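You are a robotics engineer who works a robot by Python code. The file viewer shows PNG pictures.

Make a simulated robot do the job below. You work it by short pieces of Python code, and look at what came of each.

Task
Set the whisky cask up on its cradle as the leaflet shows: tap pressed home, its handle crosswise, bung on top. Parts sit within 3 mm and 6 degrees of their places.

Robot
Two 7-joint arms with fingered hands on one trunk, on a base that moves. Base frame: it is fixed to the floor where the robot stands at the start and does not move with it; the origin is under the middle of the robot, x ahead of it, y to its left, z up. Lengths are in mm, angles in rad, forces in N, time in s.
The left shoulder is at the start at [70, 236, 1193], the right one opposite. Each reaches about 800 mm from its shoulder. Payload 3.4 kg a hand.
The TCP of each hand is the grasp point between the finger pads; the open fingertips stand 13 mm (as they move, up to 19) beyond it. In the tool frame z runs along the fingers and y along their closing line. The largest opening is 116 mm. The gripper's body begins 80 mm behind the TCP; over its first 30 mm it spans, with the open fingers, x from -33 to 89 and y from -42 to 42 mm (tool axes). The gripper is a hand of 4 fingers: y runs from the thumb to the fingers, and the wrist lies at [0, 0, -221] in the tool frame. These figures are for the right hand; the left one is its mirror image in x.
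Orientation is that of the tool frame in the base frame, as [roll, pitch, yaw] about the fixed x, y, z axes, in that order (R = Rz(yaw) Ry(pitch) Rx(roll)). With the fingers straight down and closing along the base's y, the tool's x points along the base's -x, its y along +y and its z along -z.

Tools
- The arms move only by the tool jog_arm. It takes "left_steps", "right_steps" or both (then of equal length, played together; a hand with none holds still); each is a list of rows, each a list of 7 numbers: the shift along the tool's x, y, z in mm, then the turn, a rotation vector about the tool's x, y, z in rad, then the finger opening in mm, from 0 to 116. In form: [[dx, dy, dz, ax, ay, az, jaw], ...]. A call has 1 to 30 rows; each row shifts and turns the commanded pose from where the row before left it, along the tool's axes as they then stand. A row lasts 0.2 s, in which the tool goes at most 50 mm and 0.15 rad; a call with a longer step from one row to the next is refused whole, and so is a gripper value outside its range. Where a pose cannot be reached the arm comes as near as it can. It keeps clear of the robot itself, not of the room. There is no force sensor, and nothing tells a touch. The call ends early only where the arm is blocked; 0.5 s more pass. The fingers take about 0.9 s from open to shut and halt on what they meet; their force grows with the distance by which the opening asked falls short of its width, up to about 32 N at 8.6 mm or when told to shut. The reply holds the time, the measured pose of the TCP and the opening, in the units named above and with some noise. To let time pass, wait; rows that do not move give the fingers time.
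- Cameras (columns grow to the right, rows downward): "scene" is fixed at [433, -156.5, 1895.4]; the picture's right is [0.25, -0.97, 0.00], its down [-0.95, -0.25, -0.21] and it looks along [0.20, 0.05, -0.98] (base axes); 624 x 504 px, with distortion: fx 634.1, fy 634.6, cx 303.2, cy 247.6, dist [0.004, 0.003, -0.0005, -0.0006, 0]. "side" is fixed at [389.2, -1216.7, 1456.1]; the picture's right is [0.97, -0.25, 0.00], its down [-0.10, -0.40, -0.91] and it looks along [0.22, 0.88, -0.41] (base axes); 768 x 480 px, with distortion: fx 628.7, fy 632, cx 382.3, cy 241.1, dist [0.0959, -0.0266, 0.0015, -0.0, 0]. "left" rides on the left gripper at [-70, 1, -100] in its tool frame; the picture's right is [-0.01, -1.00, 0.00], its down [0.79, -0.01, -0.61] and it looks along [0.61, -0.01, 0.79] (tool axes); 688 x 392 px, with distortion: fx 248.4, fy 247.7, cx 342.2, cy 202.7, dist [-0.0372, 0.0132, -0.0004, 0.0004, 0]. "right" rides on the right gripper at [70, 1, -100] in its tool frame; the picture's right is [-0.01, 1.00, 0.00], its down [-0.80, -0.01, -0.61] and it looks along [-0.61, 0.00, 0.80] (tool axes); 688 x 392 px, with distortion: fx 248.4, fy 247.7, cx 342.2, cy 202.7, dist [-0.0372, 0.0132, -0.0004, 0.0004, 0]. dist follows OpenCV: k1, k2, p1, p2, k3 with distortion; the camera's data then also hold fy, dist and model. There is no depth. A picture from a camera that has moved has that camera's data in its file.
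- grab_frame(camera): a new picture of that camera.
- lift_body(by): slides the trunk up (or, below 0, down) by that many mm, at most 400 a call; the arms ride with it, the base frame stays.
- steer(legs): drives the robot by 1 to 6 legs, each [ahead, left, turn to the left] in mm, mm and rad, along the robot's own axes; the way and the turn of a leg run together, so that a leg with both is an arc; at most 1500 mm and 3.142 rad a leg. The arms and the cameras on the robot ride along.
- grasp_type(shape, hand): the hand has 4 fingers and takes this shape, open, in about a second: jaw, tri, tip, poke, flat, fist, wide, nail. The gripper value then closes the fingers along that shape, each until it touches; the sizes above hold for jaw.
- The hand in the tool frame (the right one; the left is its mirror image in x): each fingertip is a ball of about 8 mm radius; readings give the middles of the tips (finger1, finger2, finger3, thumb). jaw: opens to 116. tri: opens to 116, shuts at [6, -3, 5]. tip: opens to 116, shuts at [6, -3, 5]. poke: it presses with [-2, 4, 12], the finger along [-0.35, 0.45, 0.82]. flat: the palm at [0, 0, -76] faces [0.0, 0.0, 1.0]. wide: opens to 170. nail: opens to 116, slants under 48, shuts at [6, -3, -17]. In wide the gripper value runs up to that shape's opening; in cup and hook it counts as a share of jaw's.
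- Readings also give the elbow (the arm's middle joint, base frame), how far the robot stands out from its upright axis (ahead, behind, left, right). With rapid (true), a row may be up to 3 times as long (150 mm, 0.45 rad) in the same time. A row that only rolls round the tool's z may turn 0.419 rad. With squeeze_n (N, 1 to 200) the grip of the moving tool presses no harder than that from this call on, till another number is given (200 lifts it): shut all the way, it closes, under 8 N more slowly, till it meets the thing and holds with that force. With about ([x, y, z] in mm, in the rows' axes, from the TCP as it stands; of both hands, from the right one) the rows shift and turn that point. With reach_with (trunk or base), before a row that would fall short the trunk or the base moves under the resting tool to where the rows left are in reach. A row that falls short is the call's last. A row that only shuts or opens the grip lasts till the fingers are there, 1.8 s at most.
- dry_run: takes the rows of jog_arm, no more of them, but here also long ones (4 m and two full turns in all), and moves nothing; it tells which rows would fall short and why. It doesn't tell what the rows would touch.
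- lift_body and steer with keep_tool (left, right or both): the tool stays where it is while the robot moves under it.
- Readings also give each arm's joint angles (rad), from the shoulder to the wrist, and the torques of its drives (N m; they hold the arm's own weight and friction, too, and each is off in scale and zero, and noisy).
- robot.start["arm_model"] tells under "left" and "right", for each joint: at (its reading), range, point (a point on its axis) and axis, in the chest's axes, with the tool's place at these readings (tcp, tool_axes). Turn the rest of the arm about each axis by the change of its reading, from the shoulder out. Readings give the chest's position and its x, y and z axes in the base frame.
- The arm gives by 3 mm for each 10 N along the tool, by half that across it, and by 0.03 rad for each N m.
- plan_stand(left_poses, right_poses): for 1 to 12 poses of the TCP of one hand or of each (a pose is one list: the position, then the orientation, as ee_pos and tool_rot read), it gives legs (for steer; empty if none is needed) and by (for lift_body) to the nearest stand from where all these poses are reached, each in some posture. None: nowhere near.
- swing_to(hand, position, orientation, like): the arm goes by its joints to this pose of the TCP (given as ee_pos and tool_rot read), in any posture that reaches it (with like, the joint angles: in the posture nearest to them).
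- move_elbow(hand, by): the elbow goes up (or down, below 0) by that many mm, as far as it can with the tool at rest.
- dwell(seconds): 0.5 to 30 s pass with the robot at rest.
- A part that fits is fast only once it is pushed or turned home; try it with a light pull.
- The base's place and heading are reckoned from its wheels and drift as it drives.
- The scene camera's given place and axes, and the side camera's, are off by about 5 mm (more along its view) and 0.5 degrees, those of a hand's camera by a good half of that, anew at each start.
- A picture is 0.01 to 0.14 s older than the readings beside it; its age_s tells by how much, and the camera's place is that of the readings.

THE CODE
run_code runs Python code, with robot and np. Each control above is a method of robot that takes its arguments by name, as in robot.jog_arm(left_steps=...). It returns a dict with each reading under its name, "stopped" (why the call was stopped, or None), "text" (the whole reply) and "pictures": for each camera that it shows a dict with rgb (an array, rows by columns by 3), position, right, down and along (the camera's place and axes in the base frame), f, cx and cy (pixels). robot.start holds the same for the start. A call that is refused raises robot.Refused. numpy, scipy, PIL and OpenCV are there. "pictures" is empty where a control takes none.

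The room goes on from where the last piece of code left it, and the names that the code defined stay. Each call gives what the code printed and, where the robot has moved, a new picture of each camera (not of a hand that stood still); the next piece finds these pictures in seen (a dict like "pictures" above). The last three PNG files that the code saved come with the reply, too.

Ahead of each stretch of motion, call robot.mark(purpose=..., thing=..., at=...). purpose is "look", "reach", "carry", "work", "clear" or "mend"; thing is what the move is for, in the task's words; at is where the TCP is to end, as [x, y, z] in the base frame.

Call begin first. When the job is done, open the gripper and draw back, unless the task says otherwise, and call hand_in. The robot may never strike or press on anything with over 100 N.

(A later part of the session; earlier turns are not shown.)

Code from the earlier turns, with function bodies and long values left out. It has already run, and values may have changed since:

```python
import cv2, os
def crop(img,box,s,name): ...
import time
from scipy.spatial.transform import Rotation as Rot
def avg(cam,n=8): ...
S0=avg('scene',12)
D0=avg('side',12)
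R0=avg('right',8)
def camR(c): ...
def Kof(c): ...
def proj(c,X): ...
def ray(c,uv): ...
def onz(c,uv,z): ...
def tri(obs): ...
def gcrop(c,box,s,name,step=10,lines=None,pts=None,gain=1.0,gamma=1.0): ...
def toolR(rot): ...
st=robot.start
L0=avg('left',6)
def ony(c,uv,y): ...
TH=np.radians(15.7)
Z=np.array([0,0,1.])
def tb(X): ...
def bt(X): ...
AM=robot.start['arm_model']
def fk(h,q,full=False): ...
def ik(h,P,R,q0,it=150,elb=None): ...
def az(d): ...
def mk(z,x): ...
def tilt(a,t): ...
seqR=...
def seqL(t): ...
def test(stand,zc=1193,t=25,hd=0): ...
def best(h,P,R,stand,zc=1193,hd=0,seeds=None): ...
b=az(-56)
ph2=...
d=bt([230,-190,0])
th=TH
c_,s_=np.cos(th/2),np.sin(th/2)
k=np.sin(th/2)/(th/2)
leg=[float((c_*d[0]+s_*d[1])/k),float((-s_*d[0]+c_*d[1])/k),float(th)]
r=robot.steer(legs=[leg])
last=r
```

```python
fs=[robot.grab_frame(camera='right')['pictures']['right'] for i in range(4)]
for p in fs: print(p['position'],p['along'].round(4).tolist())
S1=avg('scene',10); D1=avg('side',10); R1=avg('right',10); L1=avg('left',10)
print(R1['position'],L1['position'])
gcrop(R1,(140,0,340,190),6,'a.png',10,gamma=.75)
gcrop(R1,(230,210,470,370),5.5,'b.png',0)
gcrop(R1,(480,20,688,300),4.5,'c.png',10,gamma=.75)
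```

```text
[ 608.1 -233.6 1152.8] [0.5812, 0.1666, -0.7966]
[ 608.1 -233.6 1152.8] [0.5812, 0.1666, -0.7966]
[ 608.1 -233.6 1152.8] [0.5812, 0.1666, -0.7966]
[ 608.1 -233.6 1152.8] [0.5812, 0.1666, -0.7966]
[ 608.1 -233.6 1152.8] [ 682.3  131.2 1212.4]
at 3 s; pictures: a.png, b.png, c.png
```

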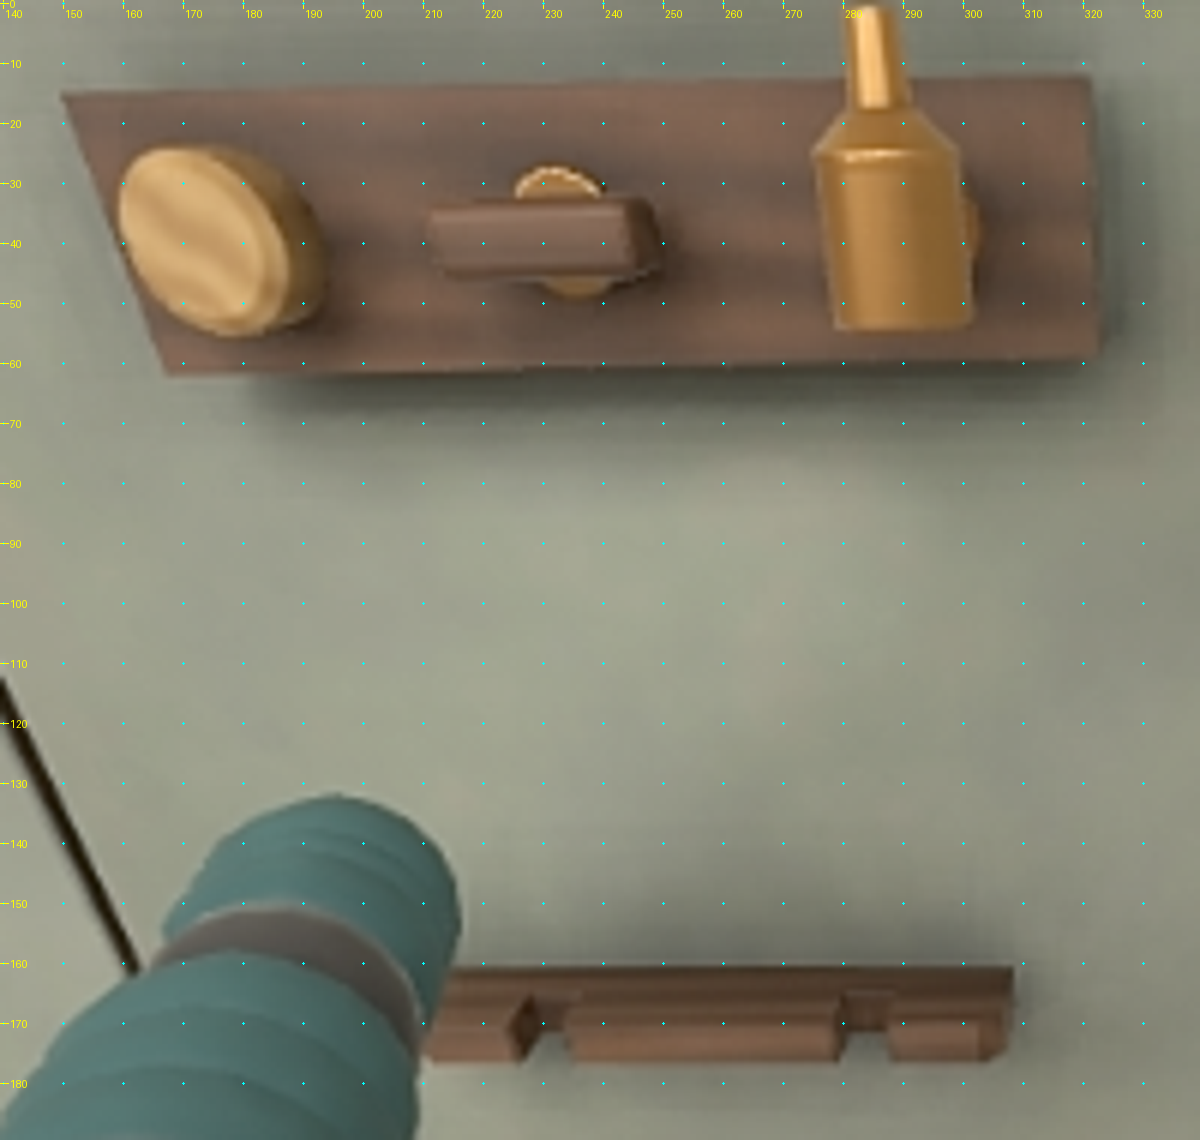

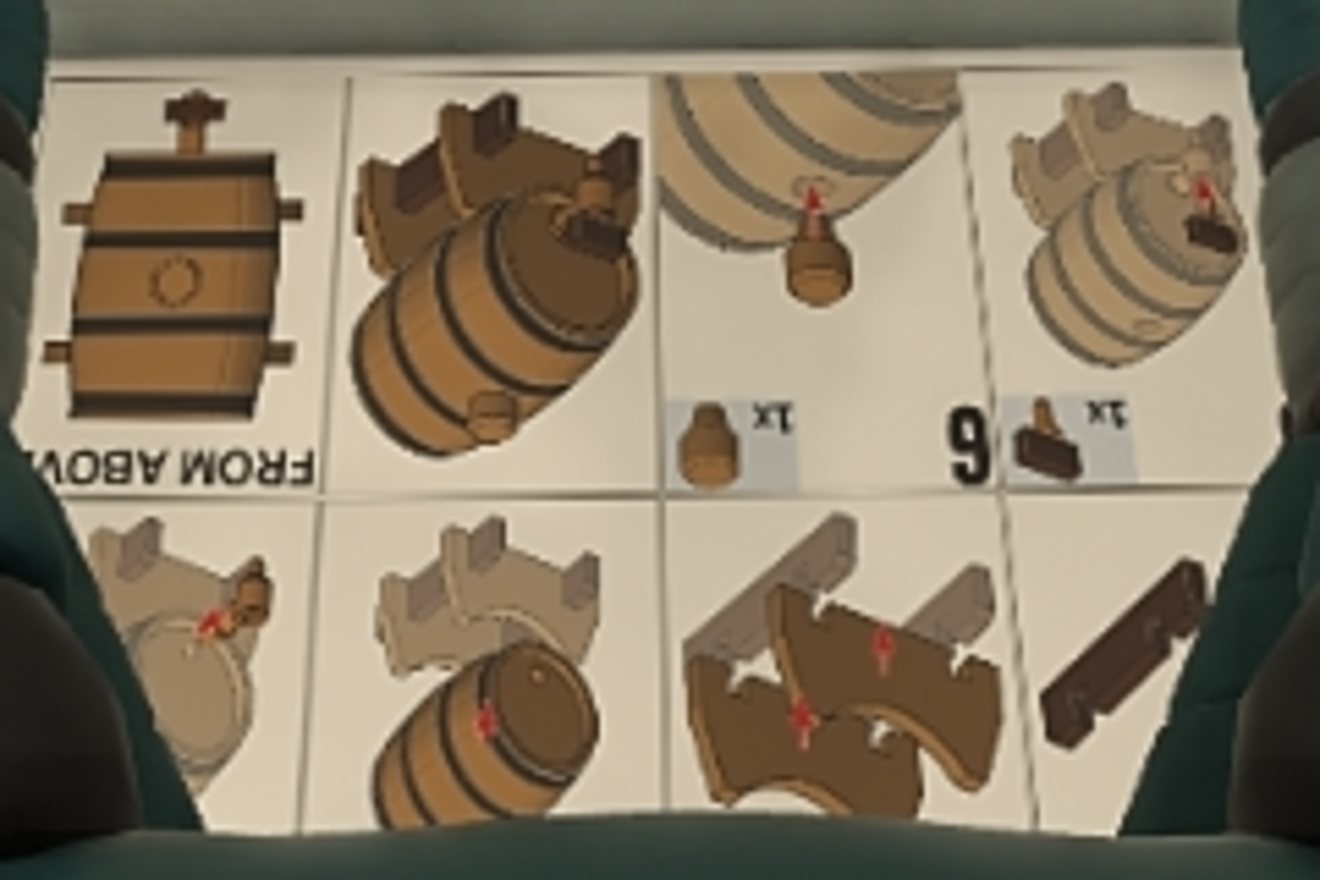

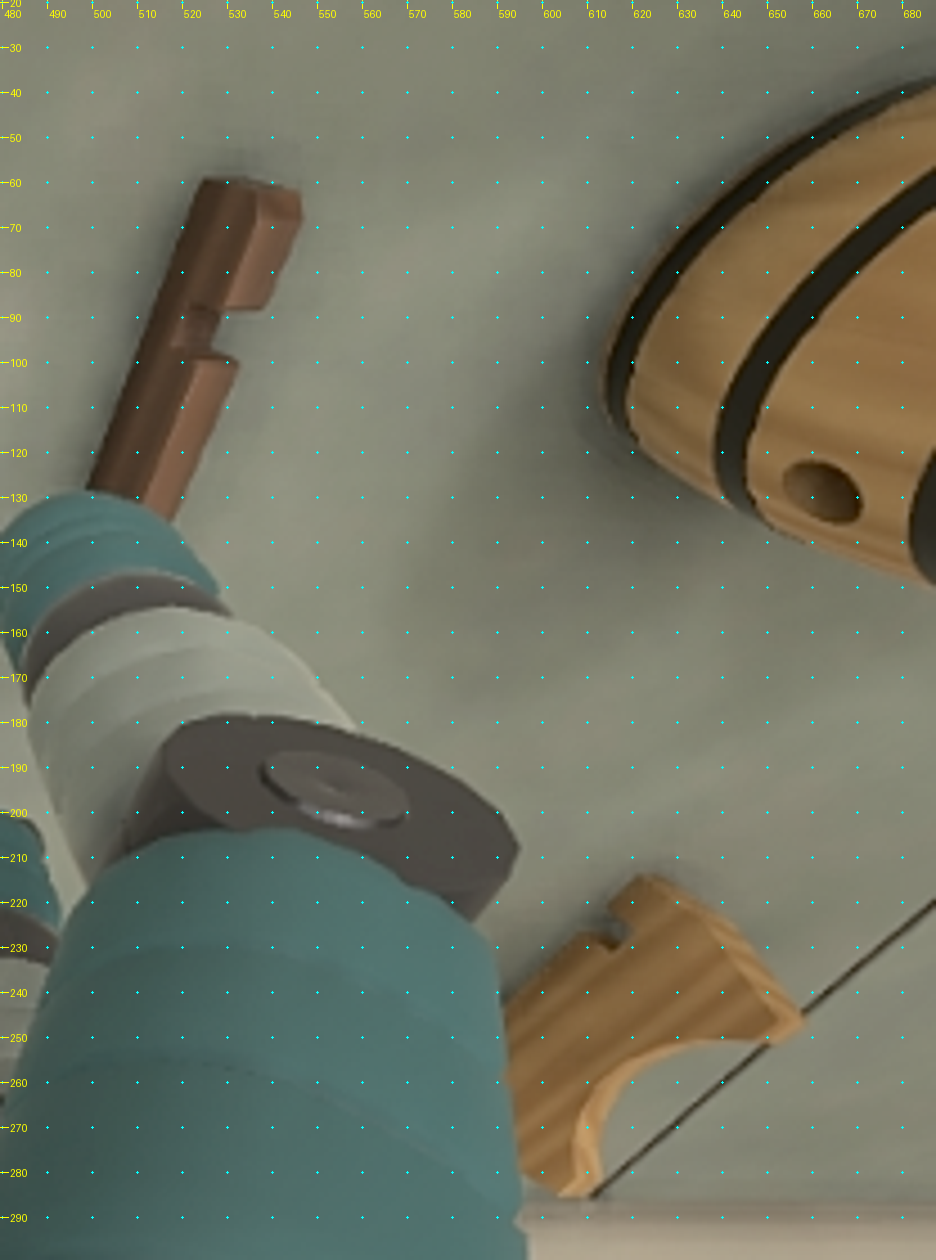

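```python
from scipy.ndimage import map_coordinates
PV={}; PR={}
def par(n,v,s):
    v=np.atleast_1d(np.array(v,float)); PV[n]=v.copy(); PR[n]=(v.copy(),np.ones(len(v))*np.array(s,float))
def rv(v): return cv2.Rodrigues(np.array(v,float))[0]
def rz(a): c,s=np.cos(a),np.sin(a); return np.array([[c,-s,0],[s,c,0],[0,0,1.]])
for c in ['scene','side']: par('c_'+c,np.zeros(6),[8,8,8,.012,.012,.012]); par('b_'+c,0,.2)
for c in ['left','right']: par('c_'+c,np.zeros(6),[2.5,2.5,2.5,.005,.005,.005]); par('b_'+c,0,.2)
par('z0',808,10)
VIEWS={}
def addview(name,c,kind,drift=None,rd=None):
    v=dict(c); v['kind']=kind; v['name']=name; v['R0']=camR(c); v['drift']=drift; v['f32']=c['rgb'].astype(np.float32)
    v['deps']=['c_'+kind,'b_'+kind]
    if kind in('left','right'):
        par('n_'+name,np.zeros(6),[.35,.35,.35,.0015,.0015,.0015]); v['deps'].append('n_'+name)
        if drift: v['deps'].append(drift)
    VIEWS[name]=v; return v
def dr(P,name):
    d=P[name]; return rz(d[2]),np.array([d[0],d[1],0])+np.array([600,-100,0])-rz(d[2])@np.array([600,-100,0])
def cam(v,P=None):
    P=P or PV
    if isinstance(v,str): v=VIEWS[v]
    k=P['c_'+v['kind']]; R=v['R0']; p=v['position']+R.T@k[:3]; R=rv(k[3:]).T@R
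    if v['kind'] in('left','right'):
        n=P['n_'+v['name']]; piv=v['position']+v['R0'][2]*120; Q=rv(n[3:]); p=piv+Q@(p-piv)+n[:3]; R=R@Q.T
        if v['drift']: Q,t=dr(P,v['drift']); p=Q@p+t; R=R@Q.T
    c={a:v[a] for a in('f','fy','cx','cy','dist','rgb')}; c.update(position=p,right=R[0],down=R[1],along=R[2],R=R); return c
def camR(c):
    if 'R' in c: return c['R']
    M=np.array([c['right'],c['down'],c['along']],float); U_,_,Vt=np.linalg.svd(M); return U_@Vt
# shapes: profile (s,h) extruded along local y
par('rail',[75,28,6,39,6.4,14,6,0.5],[3,3,2,2,1,2,.6,.7])   # L/2,H,corner,notch c,notch hw,depth,T/2,mouth
def p_rail(P):
    L,H,c,n,w,d,T,m=P['rail']
    h=[(L,0),(L,H-c),(L-c,H),(n+w+m,H),(n+w,H-m),(n+w,H-d),(n-w,H-d),(n-w,H-m),(n-w-m,H)]
    return np.array(h+[(-a,b) for a,b in h[::-1]]),T
par('sad',[68,22,55,68,45,45,43,6.4,13,6,0.5],[3,8,3,3,3,4,2,1,3,.6,.7]) # L/2,knee h,top out,H,top in,low h,notch c,hw,depth,T/2,mouth
def p_sad(P):
    L,k,to,H,ti,lo,n,w,d,T,m=P['sad']; sg=H-lo; Rr=(ti*ti+sg*sg)/(2*sg); a0=np.arcsin(ti/Rr)
    h=[(n-w-m,0),(n-w,m),(n-w,d),(n+w,d),(n+w,m),(n+w+m,0),(L,0),(L,k),(to,H)]+[(Rr*np.sin(a),lo+Rr-Rr*np.cos(a)) for a in np.linspace(a0,a0/11,6)]
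    return np.array(h+[(-a,b) for a,b in h[::-1]]),T
par('hold',[88.5,24.5,21],[3,2,2])
def p_hold(P):
    L,H,T=P['hold']; return np.array([(L,0),(L,H),(-L,H),(-L,0)]),T
SH={'rail':p_rail,'sad':p_sad,'hold':p_hold}
OBJ={}
def flat(name,shape,x,y,yaw,s=(15,15,.2),dz=None):
    par('p_'+name,[x,y,yaw],s)
    OBJ[name]=dict(shape=shape,deps=['p_'+name,shape,'z0'],pose=lambda P,v=None,n=name:(rz(P['p_'+n][2]),np.array([P['p_'+n][0],P['p_'+n][1],P['z0'][0]])))
def verts(o,P,v=None):
    pr,T=SH[o['shape']](P); n=len(pr)
    X=np.r_[np.c_[pr[:,0],np.full(n,T),pr[:,1]],np.c_[pr[:,0],np.full(n,-T),pr[:,1]]]
    R,t=o['pose'](P,v); return X@R.T+t,n
def edges_of(n): return [(i,(i+1)%n) for i in range(n)]+[(n+i,n+(i+1)%n) for i in range(n)]+[(i,n+i) for i in range(n)]
def facesof(n): return [list(range(n)),list(range(n,2*n))]+[[i,(i+1)%n,n+(i+1)%n,n+i] for i in range(n)]
def dense(X,k=6):
    return np.concatenate([a+(b-a)*np.linspace(0,1,k,endpoint=False)[:,None] for a,b in zip(X,np.roll(X,-1,0))])
def omask(c,X,n,SS=4):
    H,W=c['rgb'].shape[:2]; m=np.zeros((H*SS,W*SS),np.uint8)
    for f in facesof(n):
        q=(proj(c,dense(X[f]))+.5)*SS-.5; cv2.fillPoly(m,[np.round(np.clip(q,-3e4,3e4)*16).astype(np.int32)],1,shift=4)
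    return m
def samp(img,uv): return np.stack([map_coordinates(img[...,k],[uv[...,1],uv[...,0]],order=1,mode='nearest') for k in range(3)],-1)
def woody(col): return (col[...,0]-col[...,1])/(col[...,0]+col[...,1]+8)
def measure(v,on,rad=4,occl=()):
    o=OBJ[on]; c=cam(v); X,n=verts(o,PV,v)
    if ((X-c['position'])@c['R'][2]).min()<15: return None
    m=omask(c,X,n); H,W=c['rgb'].shape[:2]
    mo=np.zeros_like(m)
    for q in occl:
        X2,n2=verts(OBJ[q],PV,v)
        if ((X2-c['position'])@c['R'][2]).min()>15: mo|=omask(c,X2,n2)
    ia=[];ib=[];tt=[]; q=proj(c,X)
    for a,b in edges_of(n):
        l=np.linalg.norm(q[a]-q[b])
        if l<2.5 or l>2000: continue
        k=max(1,int((l-2)/1.5))
        for t in (1.2+(np.arange(k)+.5)/k*(l-2.4))/l: ia.append(a);ib.append(b);tt.append(t)
    if not ia: return None
    ia=np.array(ia);ib=np.array(ib);tt=np.array(tt)[:,None]
    p=proj(c,X[ia]*(1-tt)+X[ib]*tt); d=proj(c,X[ia]*(1-tt-.01)+X[ib]*(tt+.01))-p; d/=np.linalg.norm(d,axis=1)[:,None]; nn=np.c_[d[:,1],-d[:,0]]
    ok=(p[:,0]>4)&(p[:,0]<W-5)&(p[:,1]>4)&(p[:,1]<H-5)
    def mv(m,p): return m[np.clip(np.round((p[:,1]+.5)*4-.5).astype(int),0,H*4-1),np.clip(np.round((p[:,0]+.5)*4-.5).astype(int),0,W*4-1)]>0
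    fl=mv(m,p+nn*.5); nn[fl]*=-1
    ok&=~mv(m,p+nn*.5)&mv(m,p-nn*.5)&~mv(m,p+nn*1.5)&~mv(m,p+nn*2.5)&mv(m,p-nn*2)
    ok&=~mv(mo,p)&~mv(mo,p+nn*2.5)&~mv(mo,p-nn*2.5)
    if 'mask' in v: ok&=~v['mask'][np.clip(p[:,1].round().astype(int),0,H-1),np.clip(p[:,0].round().astype(int),0,W-1)]
    ia,ib,tt,p,nn=ia[ok],ib[ok],tt[ok],p[ok],nn[ok]
    if len(p)==0: return None
    s=np.arange(-rad-2,rad+2.01,.25); pf=samp(v['f32'],p[:,None]+nn[:,None]*s[None,:,None])
    keep=[];off=[]
    for i in range(len(p)):
        f=pf[i]; w=woody(f); sc=(w[:-16]-w[16:]); sc=np.where((w[:-16]>.045)&(w[16:]<.035),sc,-1)
        g=np.linalg.norm(f[6:-10]-f[10:-6],axis=1)
        tot=np.where(sc>.04,g*np.exp(-(s[8:-8]/(1.5*rad))**2),-1); j=int(np.argmax(tot))
        if tot[j]<6: continue
        ci,co=f[j+8-6],f[j+8+6]
        if woody(co)<-.08: continue
        dv=ci-co; al=(f[j+2:j+15]-co)@dv/(dv@dv)
        e=s[j+2]+np.trapezoid(np.clip(al,-.2,1.2),dx=.25) if hasattr(np,'trapezoid') else s[j+2]+np.trapz(np.clip(al,-.2,1.2),dx=.25)
        keep.append(i); off.append(e)
    if len(keep)<5: return None
    keep=np.array(keep); off=np.array(off)
    ia,ib,tt,nn=ia[keep],ib[keep],tt[keep],nn[keep]; tg=p[keep]+nn*off[:,None]
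    def res(P):
        X,_=verts(o,P,v); return ((proj(cam(v,P),X[ia]*(1-tt)+X[ib]*tt)-tg)*nn).sum(1)+P['b_'+v['kind']][0]
    return dict(res=res,deps=list(dict.fromkeys(v['deps']+o['deps'])),sig=.5,tg=tg,name=(v['name'],on))
def ptblock(vn,fn,uv,deps,sig=.4):
    v=VIEWS[vn]
    return dict(res=lambda P:(proj(cam(v,P),fn(P))-np.array(uv)).ravel(),deps=v['deps']+deps,sig=sig,tg=np.atleast_2d(uv),name=(vn,'pt'),robust=False)
def solve(blocks,free=None,it=3,kap=1.0):
    names=[n for n in dict.fromkeys(d for b in blocks for d in b['deps']) if free is None or n in free]
    ix={};k=0
    for n in names: ix[n]=slice(k,k+len(PV[n])); k+=len(PV[n])
    for _ in range(it):
        A=np.zeros((k,k)); g=np.zeros(k)
        for n in names:
            mu,s=PR[n]; A[ix[n],ix[n]]+=np.diag(1/s**2); g[ix[n]]+=(PV[n]-mu)/s**2
        for b in blocks:
            r0=b['res'](PV); cols=[];J=[]
            for n in b['deps']:
                if n not in ix: continue
                for j in range(len(PV[n])):
                    e=min(PR[n][1][j]*1e-3,1e-2); old=PV[n][j]; PV[n][j]+=e; J.append((b['res'](PV)-r0)/e); PV[n][j]=old; cols.append(ix[n].start+j)
            if not cols: continue
            J=np.array(J).T; w=(1/(1+(r0/(kap*.5))**2) if b.get('robust',True) else np.ones(len(r0)))/b['sig']**2
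            A[np.ix_(cols,cols)]+=J.T@(J*w[:,None]); g[cols]+=J.T@(w*r0)
        dx=-np.linalg.solve(A,g)
        for n in names: PV[n]=PV[n]+dx[ix[n]]
    C=np.linalg.inv(A); global SD; SD={n:np.sqrt(np.diag(C)[ix[n]]) for n in names}
def wire(on,v=None):
    X,n=verts(OBJ[on],PV,VIEWS[v] if isinstance(v,str) else v); return [np.linspace(X[a],X[b],8) for a,b in edges_of(n)]
def show(vn,box,s,fn,objs,step=0,**k):
    c=cam(vn); ls=[l for o in objs for l in (wire(o,vn) if isinstance(o,str) else o)]
    ls=[l for l in ls if ((l-c['position'])@c['R'][2]).min()>10]
    return gcrop(c,box,s,fn,step,lines=ls,**k)
flat('A','rail',645,7,TH); flat('B','rail',816,-316,TH-np.pi/2); flat('H','hold',652,-347,TH-np.pi/2)
flat('S1','sad',806,347,np.radians(10)); flat('S2','sad',840,248,np.radians(31))
par('d0',[0,0,0],[5,5,.01])
addview('S0',S0,'scene');addview('D0',D0,'side');addview('R0',R0,'right','d0');addview('R1',R1,'right');addview('L1',L1,'left')
def loc(on,fn): 
    def f(P):
        R,t=OBJ[on]['pose'](P); return np.atleast_2d(fn(P))@R.T+t
    return f
def Hc(sx,sy,top): return loc('H',lambda P:[sx*P['hold'][0],sy*P['hold'][2],top*P['hold'][1]])
def Rc(on,sx,sy): return loc(on,lambda P:[sx*P['rail'][0],sy*P['rail'][6],0])
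hd=OBJ['H']['deps']
B0=[ptblock(vn,Hc(*k),uv,hd,1) for vn,k,uv in [('S0',(-1,-1,1),(391.5,301.2)),('D0',(-1,-1,1),(374.3,333)),('R0',(-1,-1,1),(314.5,233.5)),('S0',(1,1,1),(494.5,273.7)),('D0',(1,1,1),(450.3,377.2)),('D0',(1,-1,0),(428.8,398.2)),('R0',(-1,1,1),(322.3,249.3)),
 ('R1',(1,-1,1),(149.7,15)),('R1',(1,1,1),(167,62)),('R1',(-1,-1,1),(321,12)),('R1',(-1,1,1),(322.5,59))]]
B0+=[ptblock(vn,Rc(on,sx,sy),uv,OBJ[on]['deps'],1) for vn,on,sx,sy,uv in [('S0','B',-1,-1,(401.7,200.2)),('D0','B',-1,-1,(465,325)),('R0','B',-1,-1,(330.7,283.3)),('R1','B',-1,-1,(308.5,160.5)),('S0','B',1,-1,(483.7,199.2)),('D0','B',1,-1,(516.3,364.5)),('R0','B',1,-1,(273.7,293)),('S0','A',-1,-1,(246.8,280)),('D0','A',-1,-1,(336.3,283)),('R1','A',-1,-1,(524.5,59.5))]]
def Sc(on,sx,sy,top): return loc(on,lambda P:[sx*(P['sad'][2] if top else P['sad'][0]),sy*P['sad'][9],top*P['sad'][3]])
B0+=[ptblock(vn,Sc(on,sx,-1,tp),uv,OBJ[on]['deps'],1) for vn,on,sx,tp,uv in [('S0','S1',-1,0,(85.3,147)),('D0','S1',-1,0,(371,217)),('S0','S1',1,1,(82.5,66.5)),('D0','S1',1,1,(411,187)),('S0','S2',-1,0,(154,141.5)),('D0','S2',-1,0,(397.5,232.3)),('S0','S2',1,1,(128.5,63.5)),('D0','S2',1,1,(429.3,195.5))]]
solve(B0,it=4)
print(max(np.abs(b['res'](PV)).max() for b in B0))
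for n in PV: print(n,PV[n].round(4).tolist())
show('L1',(380,0,688,170),4,'a.png',['A','H'])
```

```text
0.6530028231238703
c_scene [-3.5772, -2.691, -1.316, 0.0064, -0.0024, -0.0064]
b_scene [0.0]
c_side [-3.2623, -2.3719, 2.3099, -0.0005, -0.0023, 0.0014]
b_side [0.0]
c_left [0.0, 0.0, 0.0, 0.0, 0.0, 0.0]
b_left [0.0]
c_right [-1.7269, -0.8858, -0.3134, -0.0006, -0.0019, 0.0001]
b_right [0.0]
z0 [807.7806]
rail [73.7377, 28.0, 6.0, 39.0, 6.4, 14.0, 5.9819, 0.5]
sad [67.6296, 22.0, 55.2939, 68.5012, 45.0, 45.0, 43.0, 6.4, 13.0, 5.9584, 0.5]
hold [89.3562, 24.3738, 21.4825]
p_A [655.3463, 13.6082, 0.2335]
p_B [820.8541, -306.4226, -1.2958]
p_H [654.8858, -338.3208, -1.2881]
p_S1 [809.8543, 360.4972, 0.1863]
p_S2 [841.8128, 264.8513, 0.5475]
d0 [5.1424, -3.1387, 0.0002]
n_R0 [0.0252, -0.0154, 0.0294, -0.0001, -0.0002, -0.0001]
n_R1 [-0.0362, -0.0297, -0.035, -0.0, 0.0001, 0.0]
n_L1 [0.0, 0.0, 0.0, 0.0, 0.0, 0.0]
at 3 s; pictures: a.png
```

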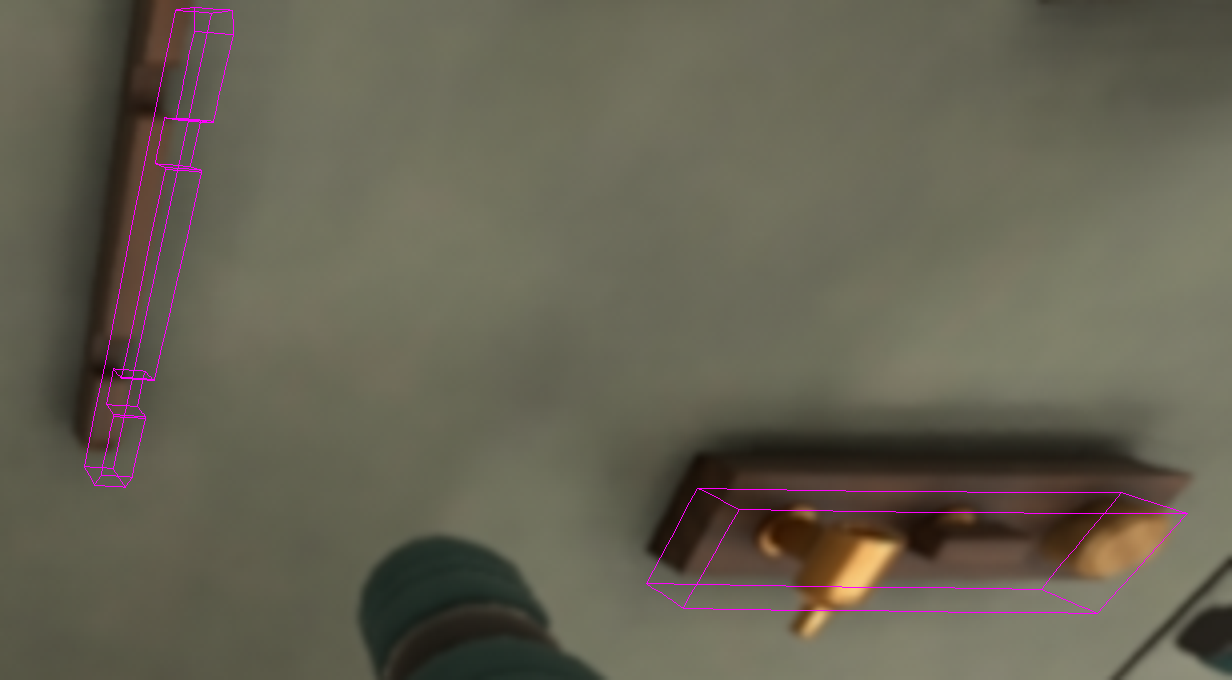

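```python
B0+=[ptblock('L1',Hc(*k),uv,hd,1) for k,uv in [((-1,1,0),(555,112.5)),((-1,-1,0),(541,137)),((-1,-1,1),(550,142.5)),((1,1,1),(677.5,118.5))]]
B0+=[ptblock('S0',Rc('A',1,-1),(246.6,197),OBJ['A']['deps'],2),ptblock('D0',Rc('A',1,-1),(394,267.7),OBJ['A']['deps'],1)]
solve(B0,it=4)
PAIRS=[(v,o) for v in('S0','D0') for o in('A','B','H','S1','S2')]+[('R0','B'),('R0','H'),('R1','A'),('R1','B'),('R1','H'),('R1','S2'),('L1','A'),('L1','H')]
OCC={('D0','S1'):['S2'],('D0','S2'):['S1']}
def refine(pairs,extra=[],free=None,rads=(3,2,1.5),verbose=True):
    for rad in rads:
        bl=[b for b in (measure(VIEWS[v],o,rad,OCC.get((v,o),())) for v,o in pairs) if b]
        solve(bl+extra,free,it=3,kap=max(1,rad/1.5))
    if verbose: print(' '.join('%s/%s:%d,%.2f'%(*b['name'],len(b['tg']),np.median(np.abs(b['res'](PV)))) for b in bl))
    return bl
t0=time.time(); bl=refine(PAIRS); print(time.time()-t0)
for n in SD: print(n,PV[n].round(4).tolist(),SD[n].round(3).tolist())
show('L1',(380,0,688,170),4,'a.png',['A','H'])
show('R1',(480,40,688,300),4.5,'b.png',['A','S2'])
show('D0',(325,178,440,290),10,'c.png',['A','S1','S2'])
```

```text
S0/A:98,0.41 S0/B:104,0.14 S0/H:167,0.12 S0/S1:84,0.16 S0/S2:79,0.11 D0/A:87,0.07 D0/B:91,0.06 D0/H:131,0.09 D0/S1:47,0.25 D0/S2:42,0.19 R0/B:84,0.12 R0/H:120,0.11 R1/A:104,0.11 R1/B:123,0.08 R1/H:360,0.14 L1/A:131,0.09 L1/H:164,0.29
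1.6647818088531494
c_scene [-5.7007, 5.849, -3.3236, 0.0201, -0.0028, -0.0053] [3.995, 4.16, 3.603, 0.004, 0.003, 0.003]
b_scene [-0.0717] [0.061]
p_A [659.9769, 22.2086, 0.2829] [1.892, 1.784, 0.003]
rail [74.3653, 30.6967, 6.048, 39.7274, 6.1558, 14.8538, 5.2676, 1.2696] [0.367, 0.334, 0.382, 0.258, 0.207, 0.355, 0.099, 0.45]
z0 [806.8852] [2.591]
p_B [826.7979, -303.1396, -1.3015] [2.115, 2.01, 0.003]
p_H [660.0163, -334.4383, -1.2888] [1.915, 1.994, 0.003]
hold [89.0352, 26.0467, 21.8222] [0.41, 0.319, 0.12]
p_S1 [818.7508, 367.8137, 0.1859] [2.582, 2.883, 0.005]
sad [69.3517, 30.9463, 55.3542, 70.068, 44.3762, 48.7278, 44.5819, 6.9353, 13.8986, 5.7155, 0.6404] [0.476, 1.787, 0.63, 0.9, 1.155, 0.85, 0.739, 0.636, 1.024, 0.164, 0.601]
p_S2 [850.6011, 272.0064, 0.5537] [2.483, 2.54, 0.004]
c_side [-4.708, -3.1751, 2.7273, 0.0012, 0.0017, -0.003] [3.76, 2.55, 5.384, 0.001, 0.003, 0.002]
b_side [-0.0731] [0.066]
c_right [-1.1373, 2.3256, 1.6146, -0.0064, 0.0018, 0.0038] [1.793, 1.843, 1.825, 0.001, 0.002, 0.003]
b_right [0.0229] [0.076]
n_R0 [0.0171, -0.0082, -0.0671, 0.0002, 0.0012, -0.0001] [0.349, 0.349, 0.342, 0.001, 0.001, 0.001]
d0 [3.493, -1.6725, 0.0001] [1.546, 1.297, 0.003]
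n_R1 [0.0406, -0.0032, 0.0695, 0.0007, -0.0015, -0.0001] [0.348, 0.348, 0.34, 0.001, 0.001, 0.001]
c_left [1.539, 2.9522, 2.8076, -0.0089, 0.0027, 0.0043] [1.926, 1.961, 1.896, 0.004, 0.003, 0.003]
b_left [0.3358] [0.075]
n_L1 [-0.0673, -0.0518, -0.0083, -0.0006, 0.0005, -0.0002] [0.349, 0.349, 0.349, 0.001, 0.001, 0.001]
at 3 s; pictures: a.png, b.png, c.png
```

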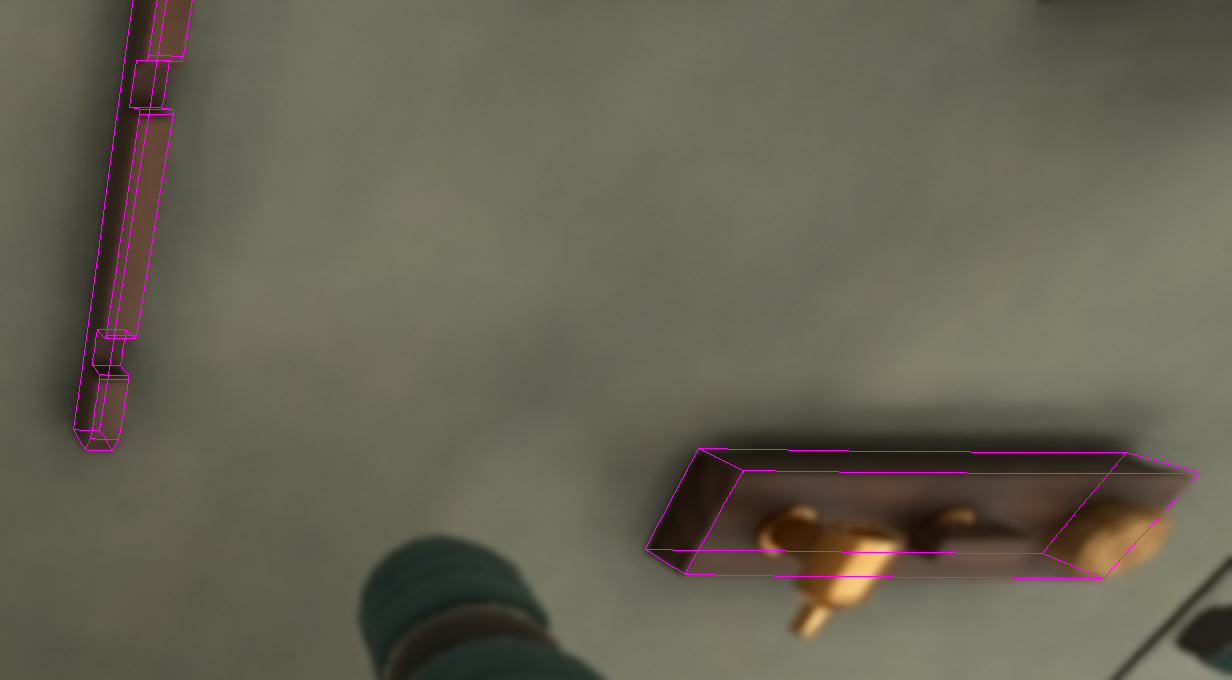

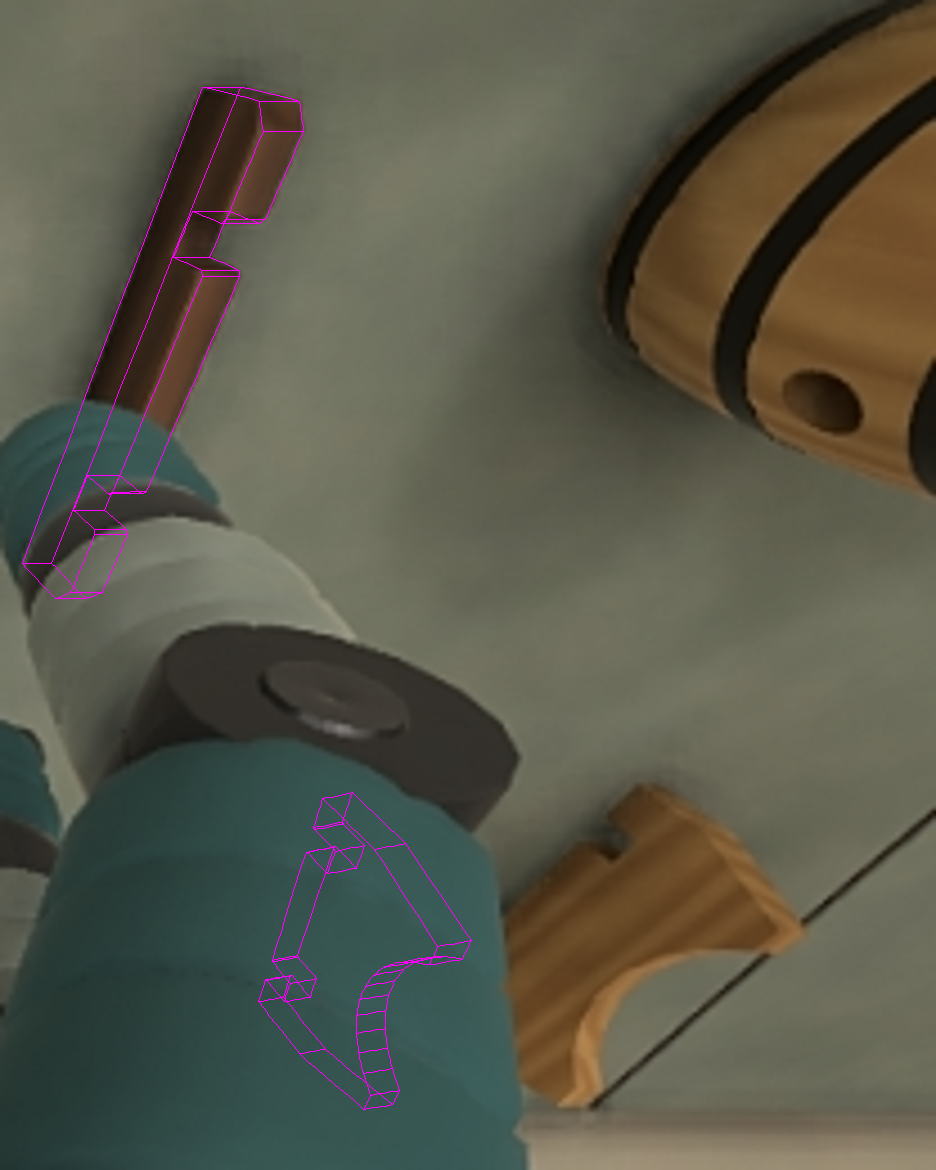

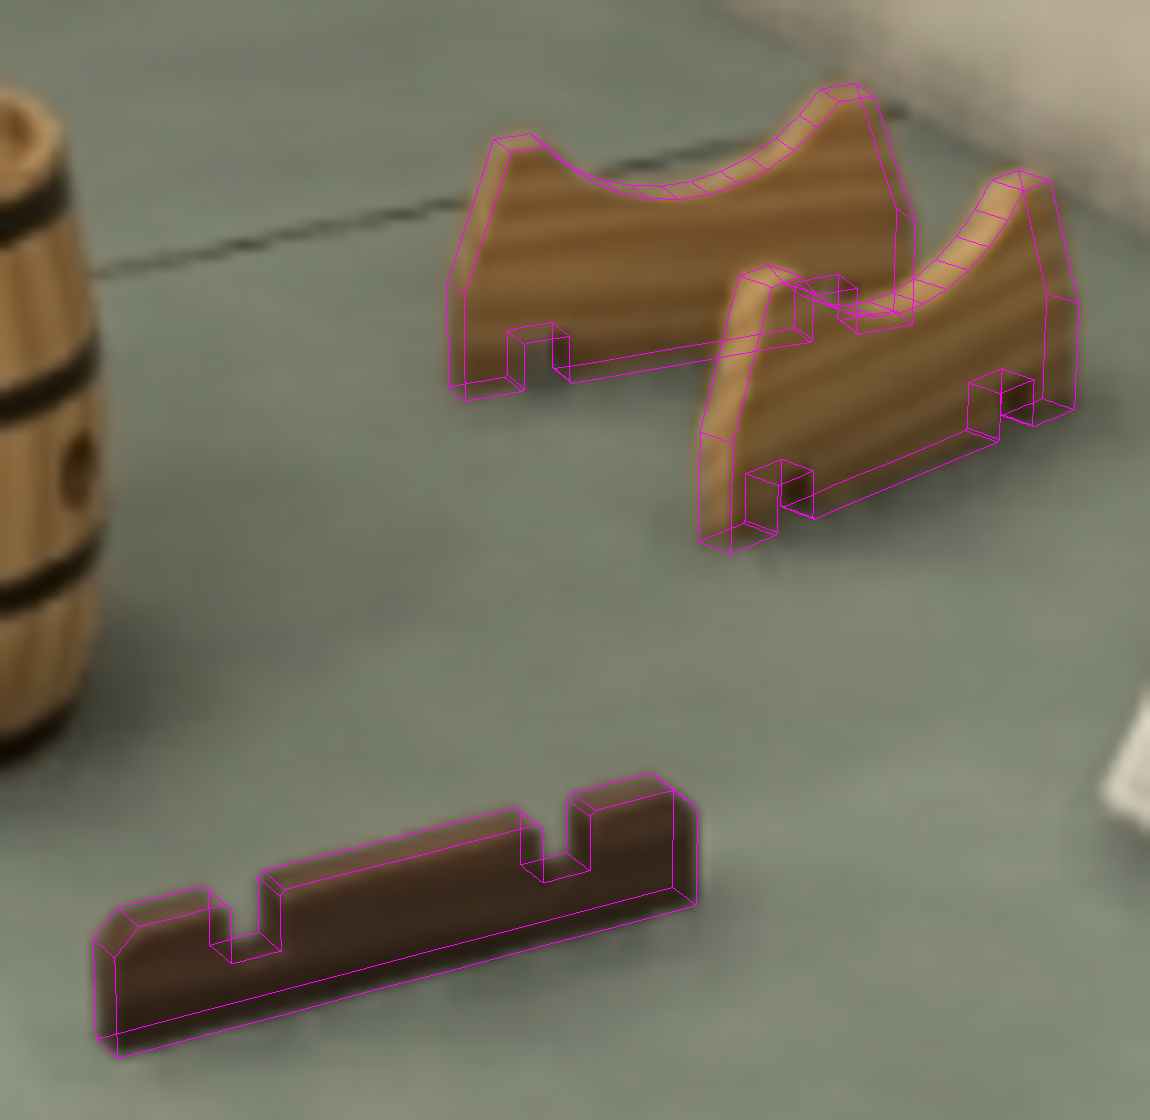

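```python
PAIRS=[p for p in PAIRS if p!=('R1','S2')]+[('R1','S1')]
bl=refine(PAIRS)
for n in ['rail','sad','hold','z0','p_A','p_B','p_S1','p_S2']: print(n,PV[n].round(4).tolist(),SD[n].round(3).tolist())
def chest(r): return np.array(r['chest position']),np.array(r['chest axes']).T
def ikw(h,P,R,seed,r=None):
    c,C=chest(r or last); return ik(h,C.T@(np.array(P)-c),C.T@R,seed,80)
def eul(R): return [float(a) for a in Rot.from_matrix(R).as_euler('xyz')]
z0=PV['z0'][0]; pB=np.r_[PV['p_B'][:2],z0]; yB=np.degrees(PV['p_B'][2])+180
RgB=mk(-Z,az(yB)); Ppre=pB+[0,0,150]
q,ep,er,mg,pt=ikw('right',Ppre,RgB,[1.26,1.07,-1.62,1.64,-1.75,1.26,-2.55]); print(q,ep,er,mg)
q0=np.array(last['right_joint angles']); c,C=chest(last); P0=np.array(last['right_ee_pos'])
for s in np.linspace(0,1,11):
    p,r_,ax,pt=fk('right',q0+(q-q0)*s,True); p=c+C@p
    d=(Ppre-P0)/np.linalg.norm(Ppre-P0); e=p-P0; e=e-d*np.clip(e@d,0,np.linalg.norm(Ppre-P0))
    print(round(s,1),tb(p).round(),'wr',tb(c+C@pt[5]).round(),'elb',tb(c+C@pt[3]).round(),round(np.linalg.norm(e)))
print('leaflet',tb(tri([(cam('D0'),(568,342.5)),(cam('S0'),(478.5,135.5))])[0]),tb(tri([(cam('D0'),(435.5,256.5)),(cam('S0'),(250.5,141.5))])[0]))
c_=cam('D0'); 
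for uv,v_ in(((646,195),-590),((491.5,143),-175)):
    d=tb(ray(c_,uv)[0]); p=tb(c_['position']); print(p+d*(v_-p[1])/d[1])
```

```text
S0/A:98,0.50 S0/B:104,0.13 S0/H:166,0.10 S0/S1:84,0.16 S0/S2:76,0.09 D0/A:86,0.06 D0/B:90,0.06 D0/H:131,0.09 D0/S1:47,0.22 D0/S2:43,0.18 R0/B:82,0.10 R0/H:120,0.11 R1/A:104,0.10 R1/B:124,0.07 R1/H:339,0.15 L1/A:133,0.10 L1/H:165,0.28 R1/S1:90,0.16
rail [74.3193, 30.5226, 5.9946, 39.6232, 6.1525, 14.9606, 5.3059, 1.2316] [0.363, 0.327, 0.379, 0.249, 0.199, 0.36, 0.098, 0.446]
sad [69.6833, 29.809, 55.6185, 69.416, 44.2685, 47.577, 44.5191, 6.9588, 13.5569, 5.7421, 0.7518] [0.421, 1.126, 0.419, 0.543, 0.54, 0.509, 0.458, 0.388, 0.995, 0.156, 0.546]
hold [89.1207, 25.8756, 21.8637] [0.407, 0.314, 0.119]
z0 [805.9078] [2.579]
p_A [659.3507, 22.0415, 0.2826] [1.871, 1.772, 0.003]
p_B [826.443, -303.3247, -1.3006] [2.1, 2.003, 0.003]
p_S1 [818.1769, 369.7253, 0.1894] [2.51, 2.856, 0.005]
p_S2 [850.1044, 273.3758, 0.5567] [2.426, 2.524, 0.004]
[ 1.55  1.14 -1.59  1.73 -1.59  1.53 -2.54] 2.477747184196161e-13 4.466614402073219e-16 0.46155408776413465
0.0 [ 589. -390. 1054.] wr [ 589. -390. 1276.] elb [ 411. -626. 1350.] 5
0.1 [ 703. -438. 1094.] wr [ 600. -451. 1289.] elb [ 374. -649. 1339.] 101
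0.2 [ 777. -492. 1159.] wr [ 602. -510. 1293.] elb [ 343. -669. 1319.] 201
0.3 [ 810. -529. 1220.] wr [ 601. -560. 1285.] elb [ 322. -684. 1290.] 275
0.4 [ 814. -535. 1255.] wr [ 602. -596. 1266.] elb [ 314. -695. 1257.] 308
0.5 [ 803. -509. 1253.] wr [ 610. -616. 1241.] elb [ 317. -700. 1225.] 296
0.6 [ 783. -463. 1214.] wr [ 625. -618. 1215.] elb [ 332. -701. 1198.] 246
0.7 [ 756. -419. 1144.] wr [ 646. -605. 1194.] elb [ 356. -697. 1178.] 175
0.8 [ 729. -405. 1058.] wr [ 670. -580. 1180.] elb [ 386. -689. 1170.] 104
0.9 [ 711. -438.  984.] wr [ 694. -548. 1175.] elb [ 417. -677. 1173.] 52
1.0 [ 714. -516.  956.] wr [ 713. -516. 1177.] elb [ 447. -662. 1189.] 0
leaflet [ 829.05 -588.14  812.82] [ 822.9  -170.31  813.18]
[ 968.59 -590.   1073.65]
[ 962.87 -175.   1069.09]
at 3 s; pictures: none, as the robot has not moved
```

```python
Ppre=bt([700,-512,990])
q,ep,er,mg,pt=ikw('right',Ppre,RgB,q); print(q,ep,mg)
robot.mark(purpose='reach',thing='second rail',at=[float(x) for x in pB+[0,0,18]])
try:
    last=robot.swing_to(hand='right',position=[float(x) for x in Ppre],orientation=eul(RgB),like=[float(x) for x in q]); print(last['text'])
except robot.Refused as e: print('refused',e)
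```

```text
[ 1.66  1.18 -1.62  1.79 -1.53  1.6  -2.51] 1.2710574864626038e-13 0.41136806199742426
t: 7.3
left_ee_pos: [613.6, 109.4, 1114.3]
left_tool_rot: [3.141, -0.001, -2.856]
left_grip_width: 116.0
left_shape: jaw
left_fingertips: [[-19.1, 65.7, 4.7], [18.8, 66.3, 5.3], [19.4, -66.0, 4.9], [-18.7, -66.1, 4.7]]
left_joint angles: [1.557, 0.67, -1.087, 1.977, -1.382, 2.009, -0.225]
left_joint torques: [11.7, 0.22, 5.26, -0.79, 0.09, -0.09, 0.11]
left_elbow: [451.3, 331.9, 1200.8]
right_ee_pos: [811.6, -304.2, 989.1]
right_tool_rot: [3.139, -0.002, 1.84]
right_grip_width: 116.2
right_shape: jaw
right_fingertips: [[18.5, 65.6, 4.8], [-19.0, 65.2, 4.6], [-19.4, -65.9, 5.1], [18.6, -66.1, 5.5]]
right_joint angles: [1.621, 1.185, -1.567, 1.805, -1.545, 1.611, -2.508]
right_joint torques: [9.97, -0.58, 7.01, -0.18, 0.17, 0.08, -0.02]
right_elbow: [599.5, -525.2, 1197.5]
trunk travel left (down, up): [-700.0, 240.0]
robot x, y, heading: [274.0, -121.4, 0.285]
stands out: [542.0, 263.0, 456.0, 543.0]
chest position: [277.4, -122.0, 1192.3]
chest axes: [[0.9598, 0.2807, -0.0027], [-0.2807, 0.9598, 0.0007], [0.0027, 0.0001, 1.0]]
at 7 s; pictures: scene, right, side
```

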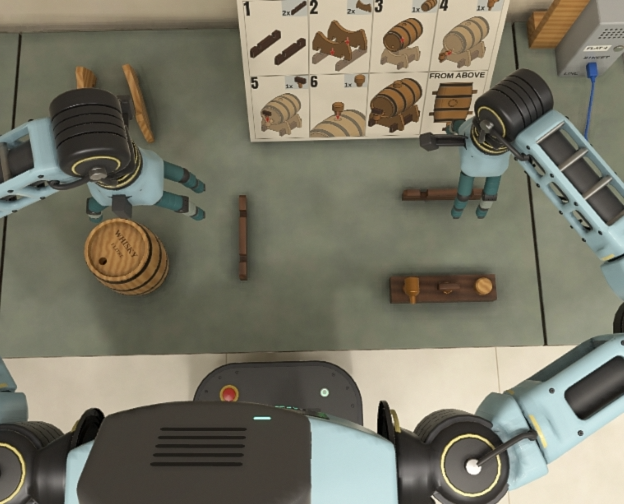

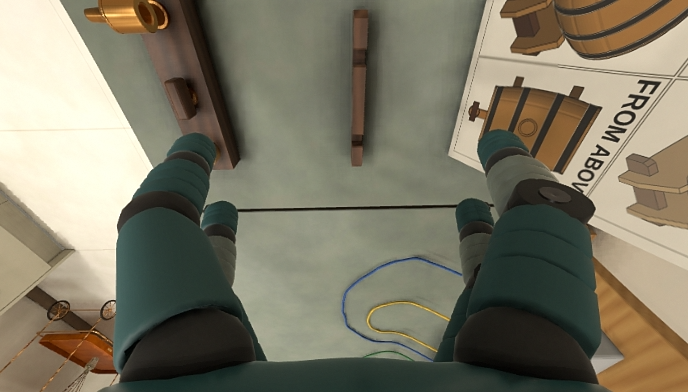

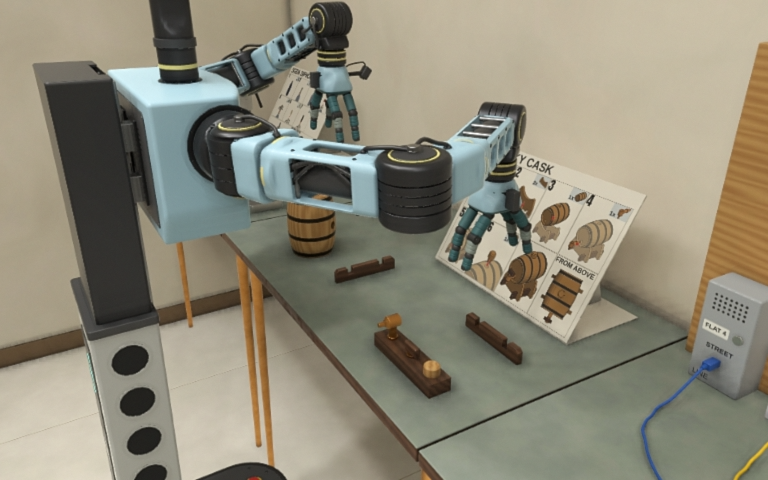

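```python
p=robot.grab_frame(camera='left')['pictures']['left']; print(p['position'],p['along'].round(4).tolist(),p['right'].round(4).tolist()); print(L1['position'],L1['along'].round(4).tolist(),L1['right'].round(4).tolist())
R2=avg('right',8); print(R2['position'],last['pictures'].keys() if last['pictures'] else None, seen['right']['position'])
for h,c in(('right',R2),('left',p)):
    Rt=toolR(last[h+'_tool_rot']); print(h,Rt.T@(c['position']-np.array(last[h+'_ee_pos'])),(camR(c)@Rt).round(4).tolist())
for h,c in(('right',R0),('left',L0)):
    Rt=toolR(st[h+'_tool_rot']); print(h,Rt.T@(c['position']-np.array(st[h+'_ee_pos'])),(camR(c)@Rt).round(4).tolist())
for h,c in(('right',R1),('left',L1)):
    Rt=toolR(r[h+'_tool_rot']); print(h,Rt.T@(c['position']-np.array(r[h+'_ee_pos'])),(camR(c)@Rt).round(4).tolist())
addview('R2',R2,'right')
show('R2',(90,0,400,190),4,'a.png',['B','H'])
gcrop(R2,(455,60,630,190),7,'b.png',0)
```

```text
[ 681.2  129.8 1213.9] [-0.5815, -0.1757, -0.7944] [0.2897, -0.9572, -0.0004]
[ 682.3  131.2 1212.4] [-0.584, -0.1755, -0.7925] [0.2895, -0.9571, -0.0015]
[ 793.9 -236.3 1090.5] None [ 793.9 -236.3 1090.5]
right [  70.36    1.26 -101.26] [[-0.0068, 1.0, 0.0003], [-0.7933, -0.0052, -0.6088], [-0.6087, -0.0043, 0.7934]]
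left [-70.51   0.59 -99.67] [[-0.0083, -1.0, -0.0002], [0.7949, -0.0065, -0.6066], [0.6066, -0.0052, 0.795]]
right [  68.8     1.87 -100.7 ] [[-0.0089, 1.0, -0.0009], [-0.7954, -0.0076, -0.6061], [-0.6061, -0.0047, 0.7954]]
left [ -70.5    1.9 -102. ] [[-0.0087, -1.0, -0.0007], [0.7952, -0.0065, -0.6063], [0.6063, -0.0058, 0.7952]]
right [  70.79    0.87 -100.36] [[-0.0081, 1.0, 0.0013], [-0.7953, -0.0057, -0.6062], [-0.6061, -0.0059, 0.7953]]
left [ -70.35    1.1  -100.31] [[-0.0082, -1.0, 0.0009], [0.7943, -0.007, -0.6074], [0.6074, -0.0043, 0.7944]]
at 7 s; pictures: a.png, b.png
```

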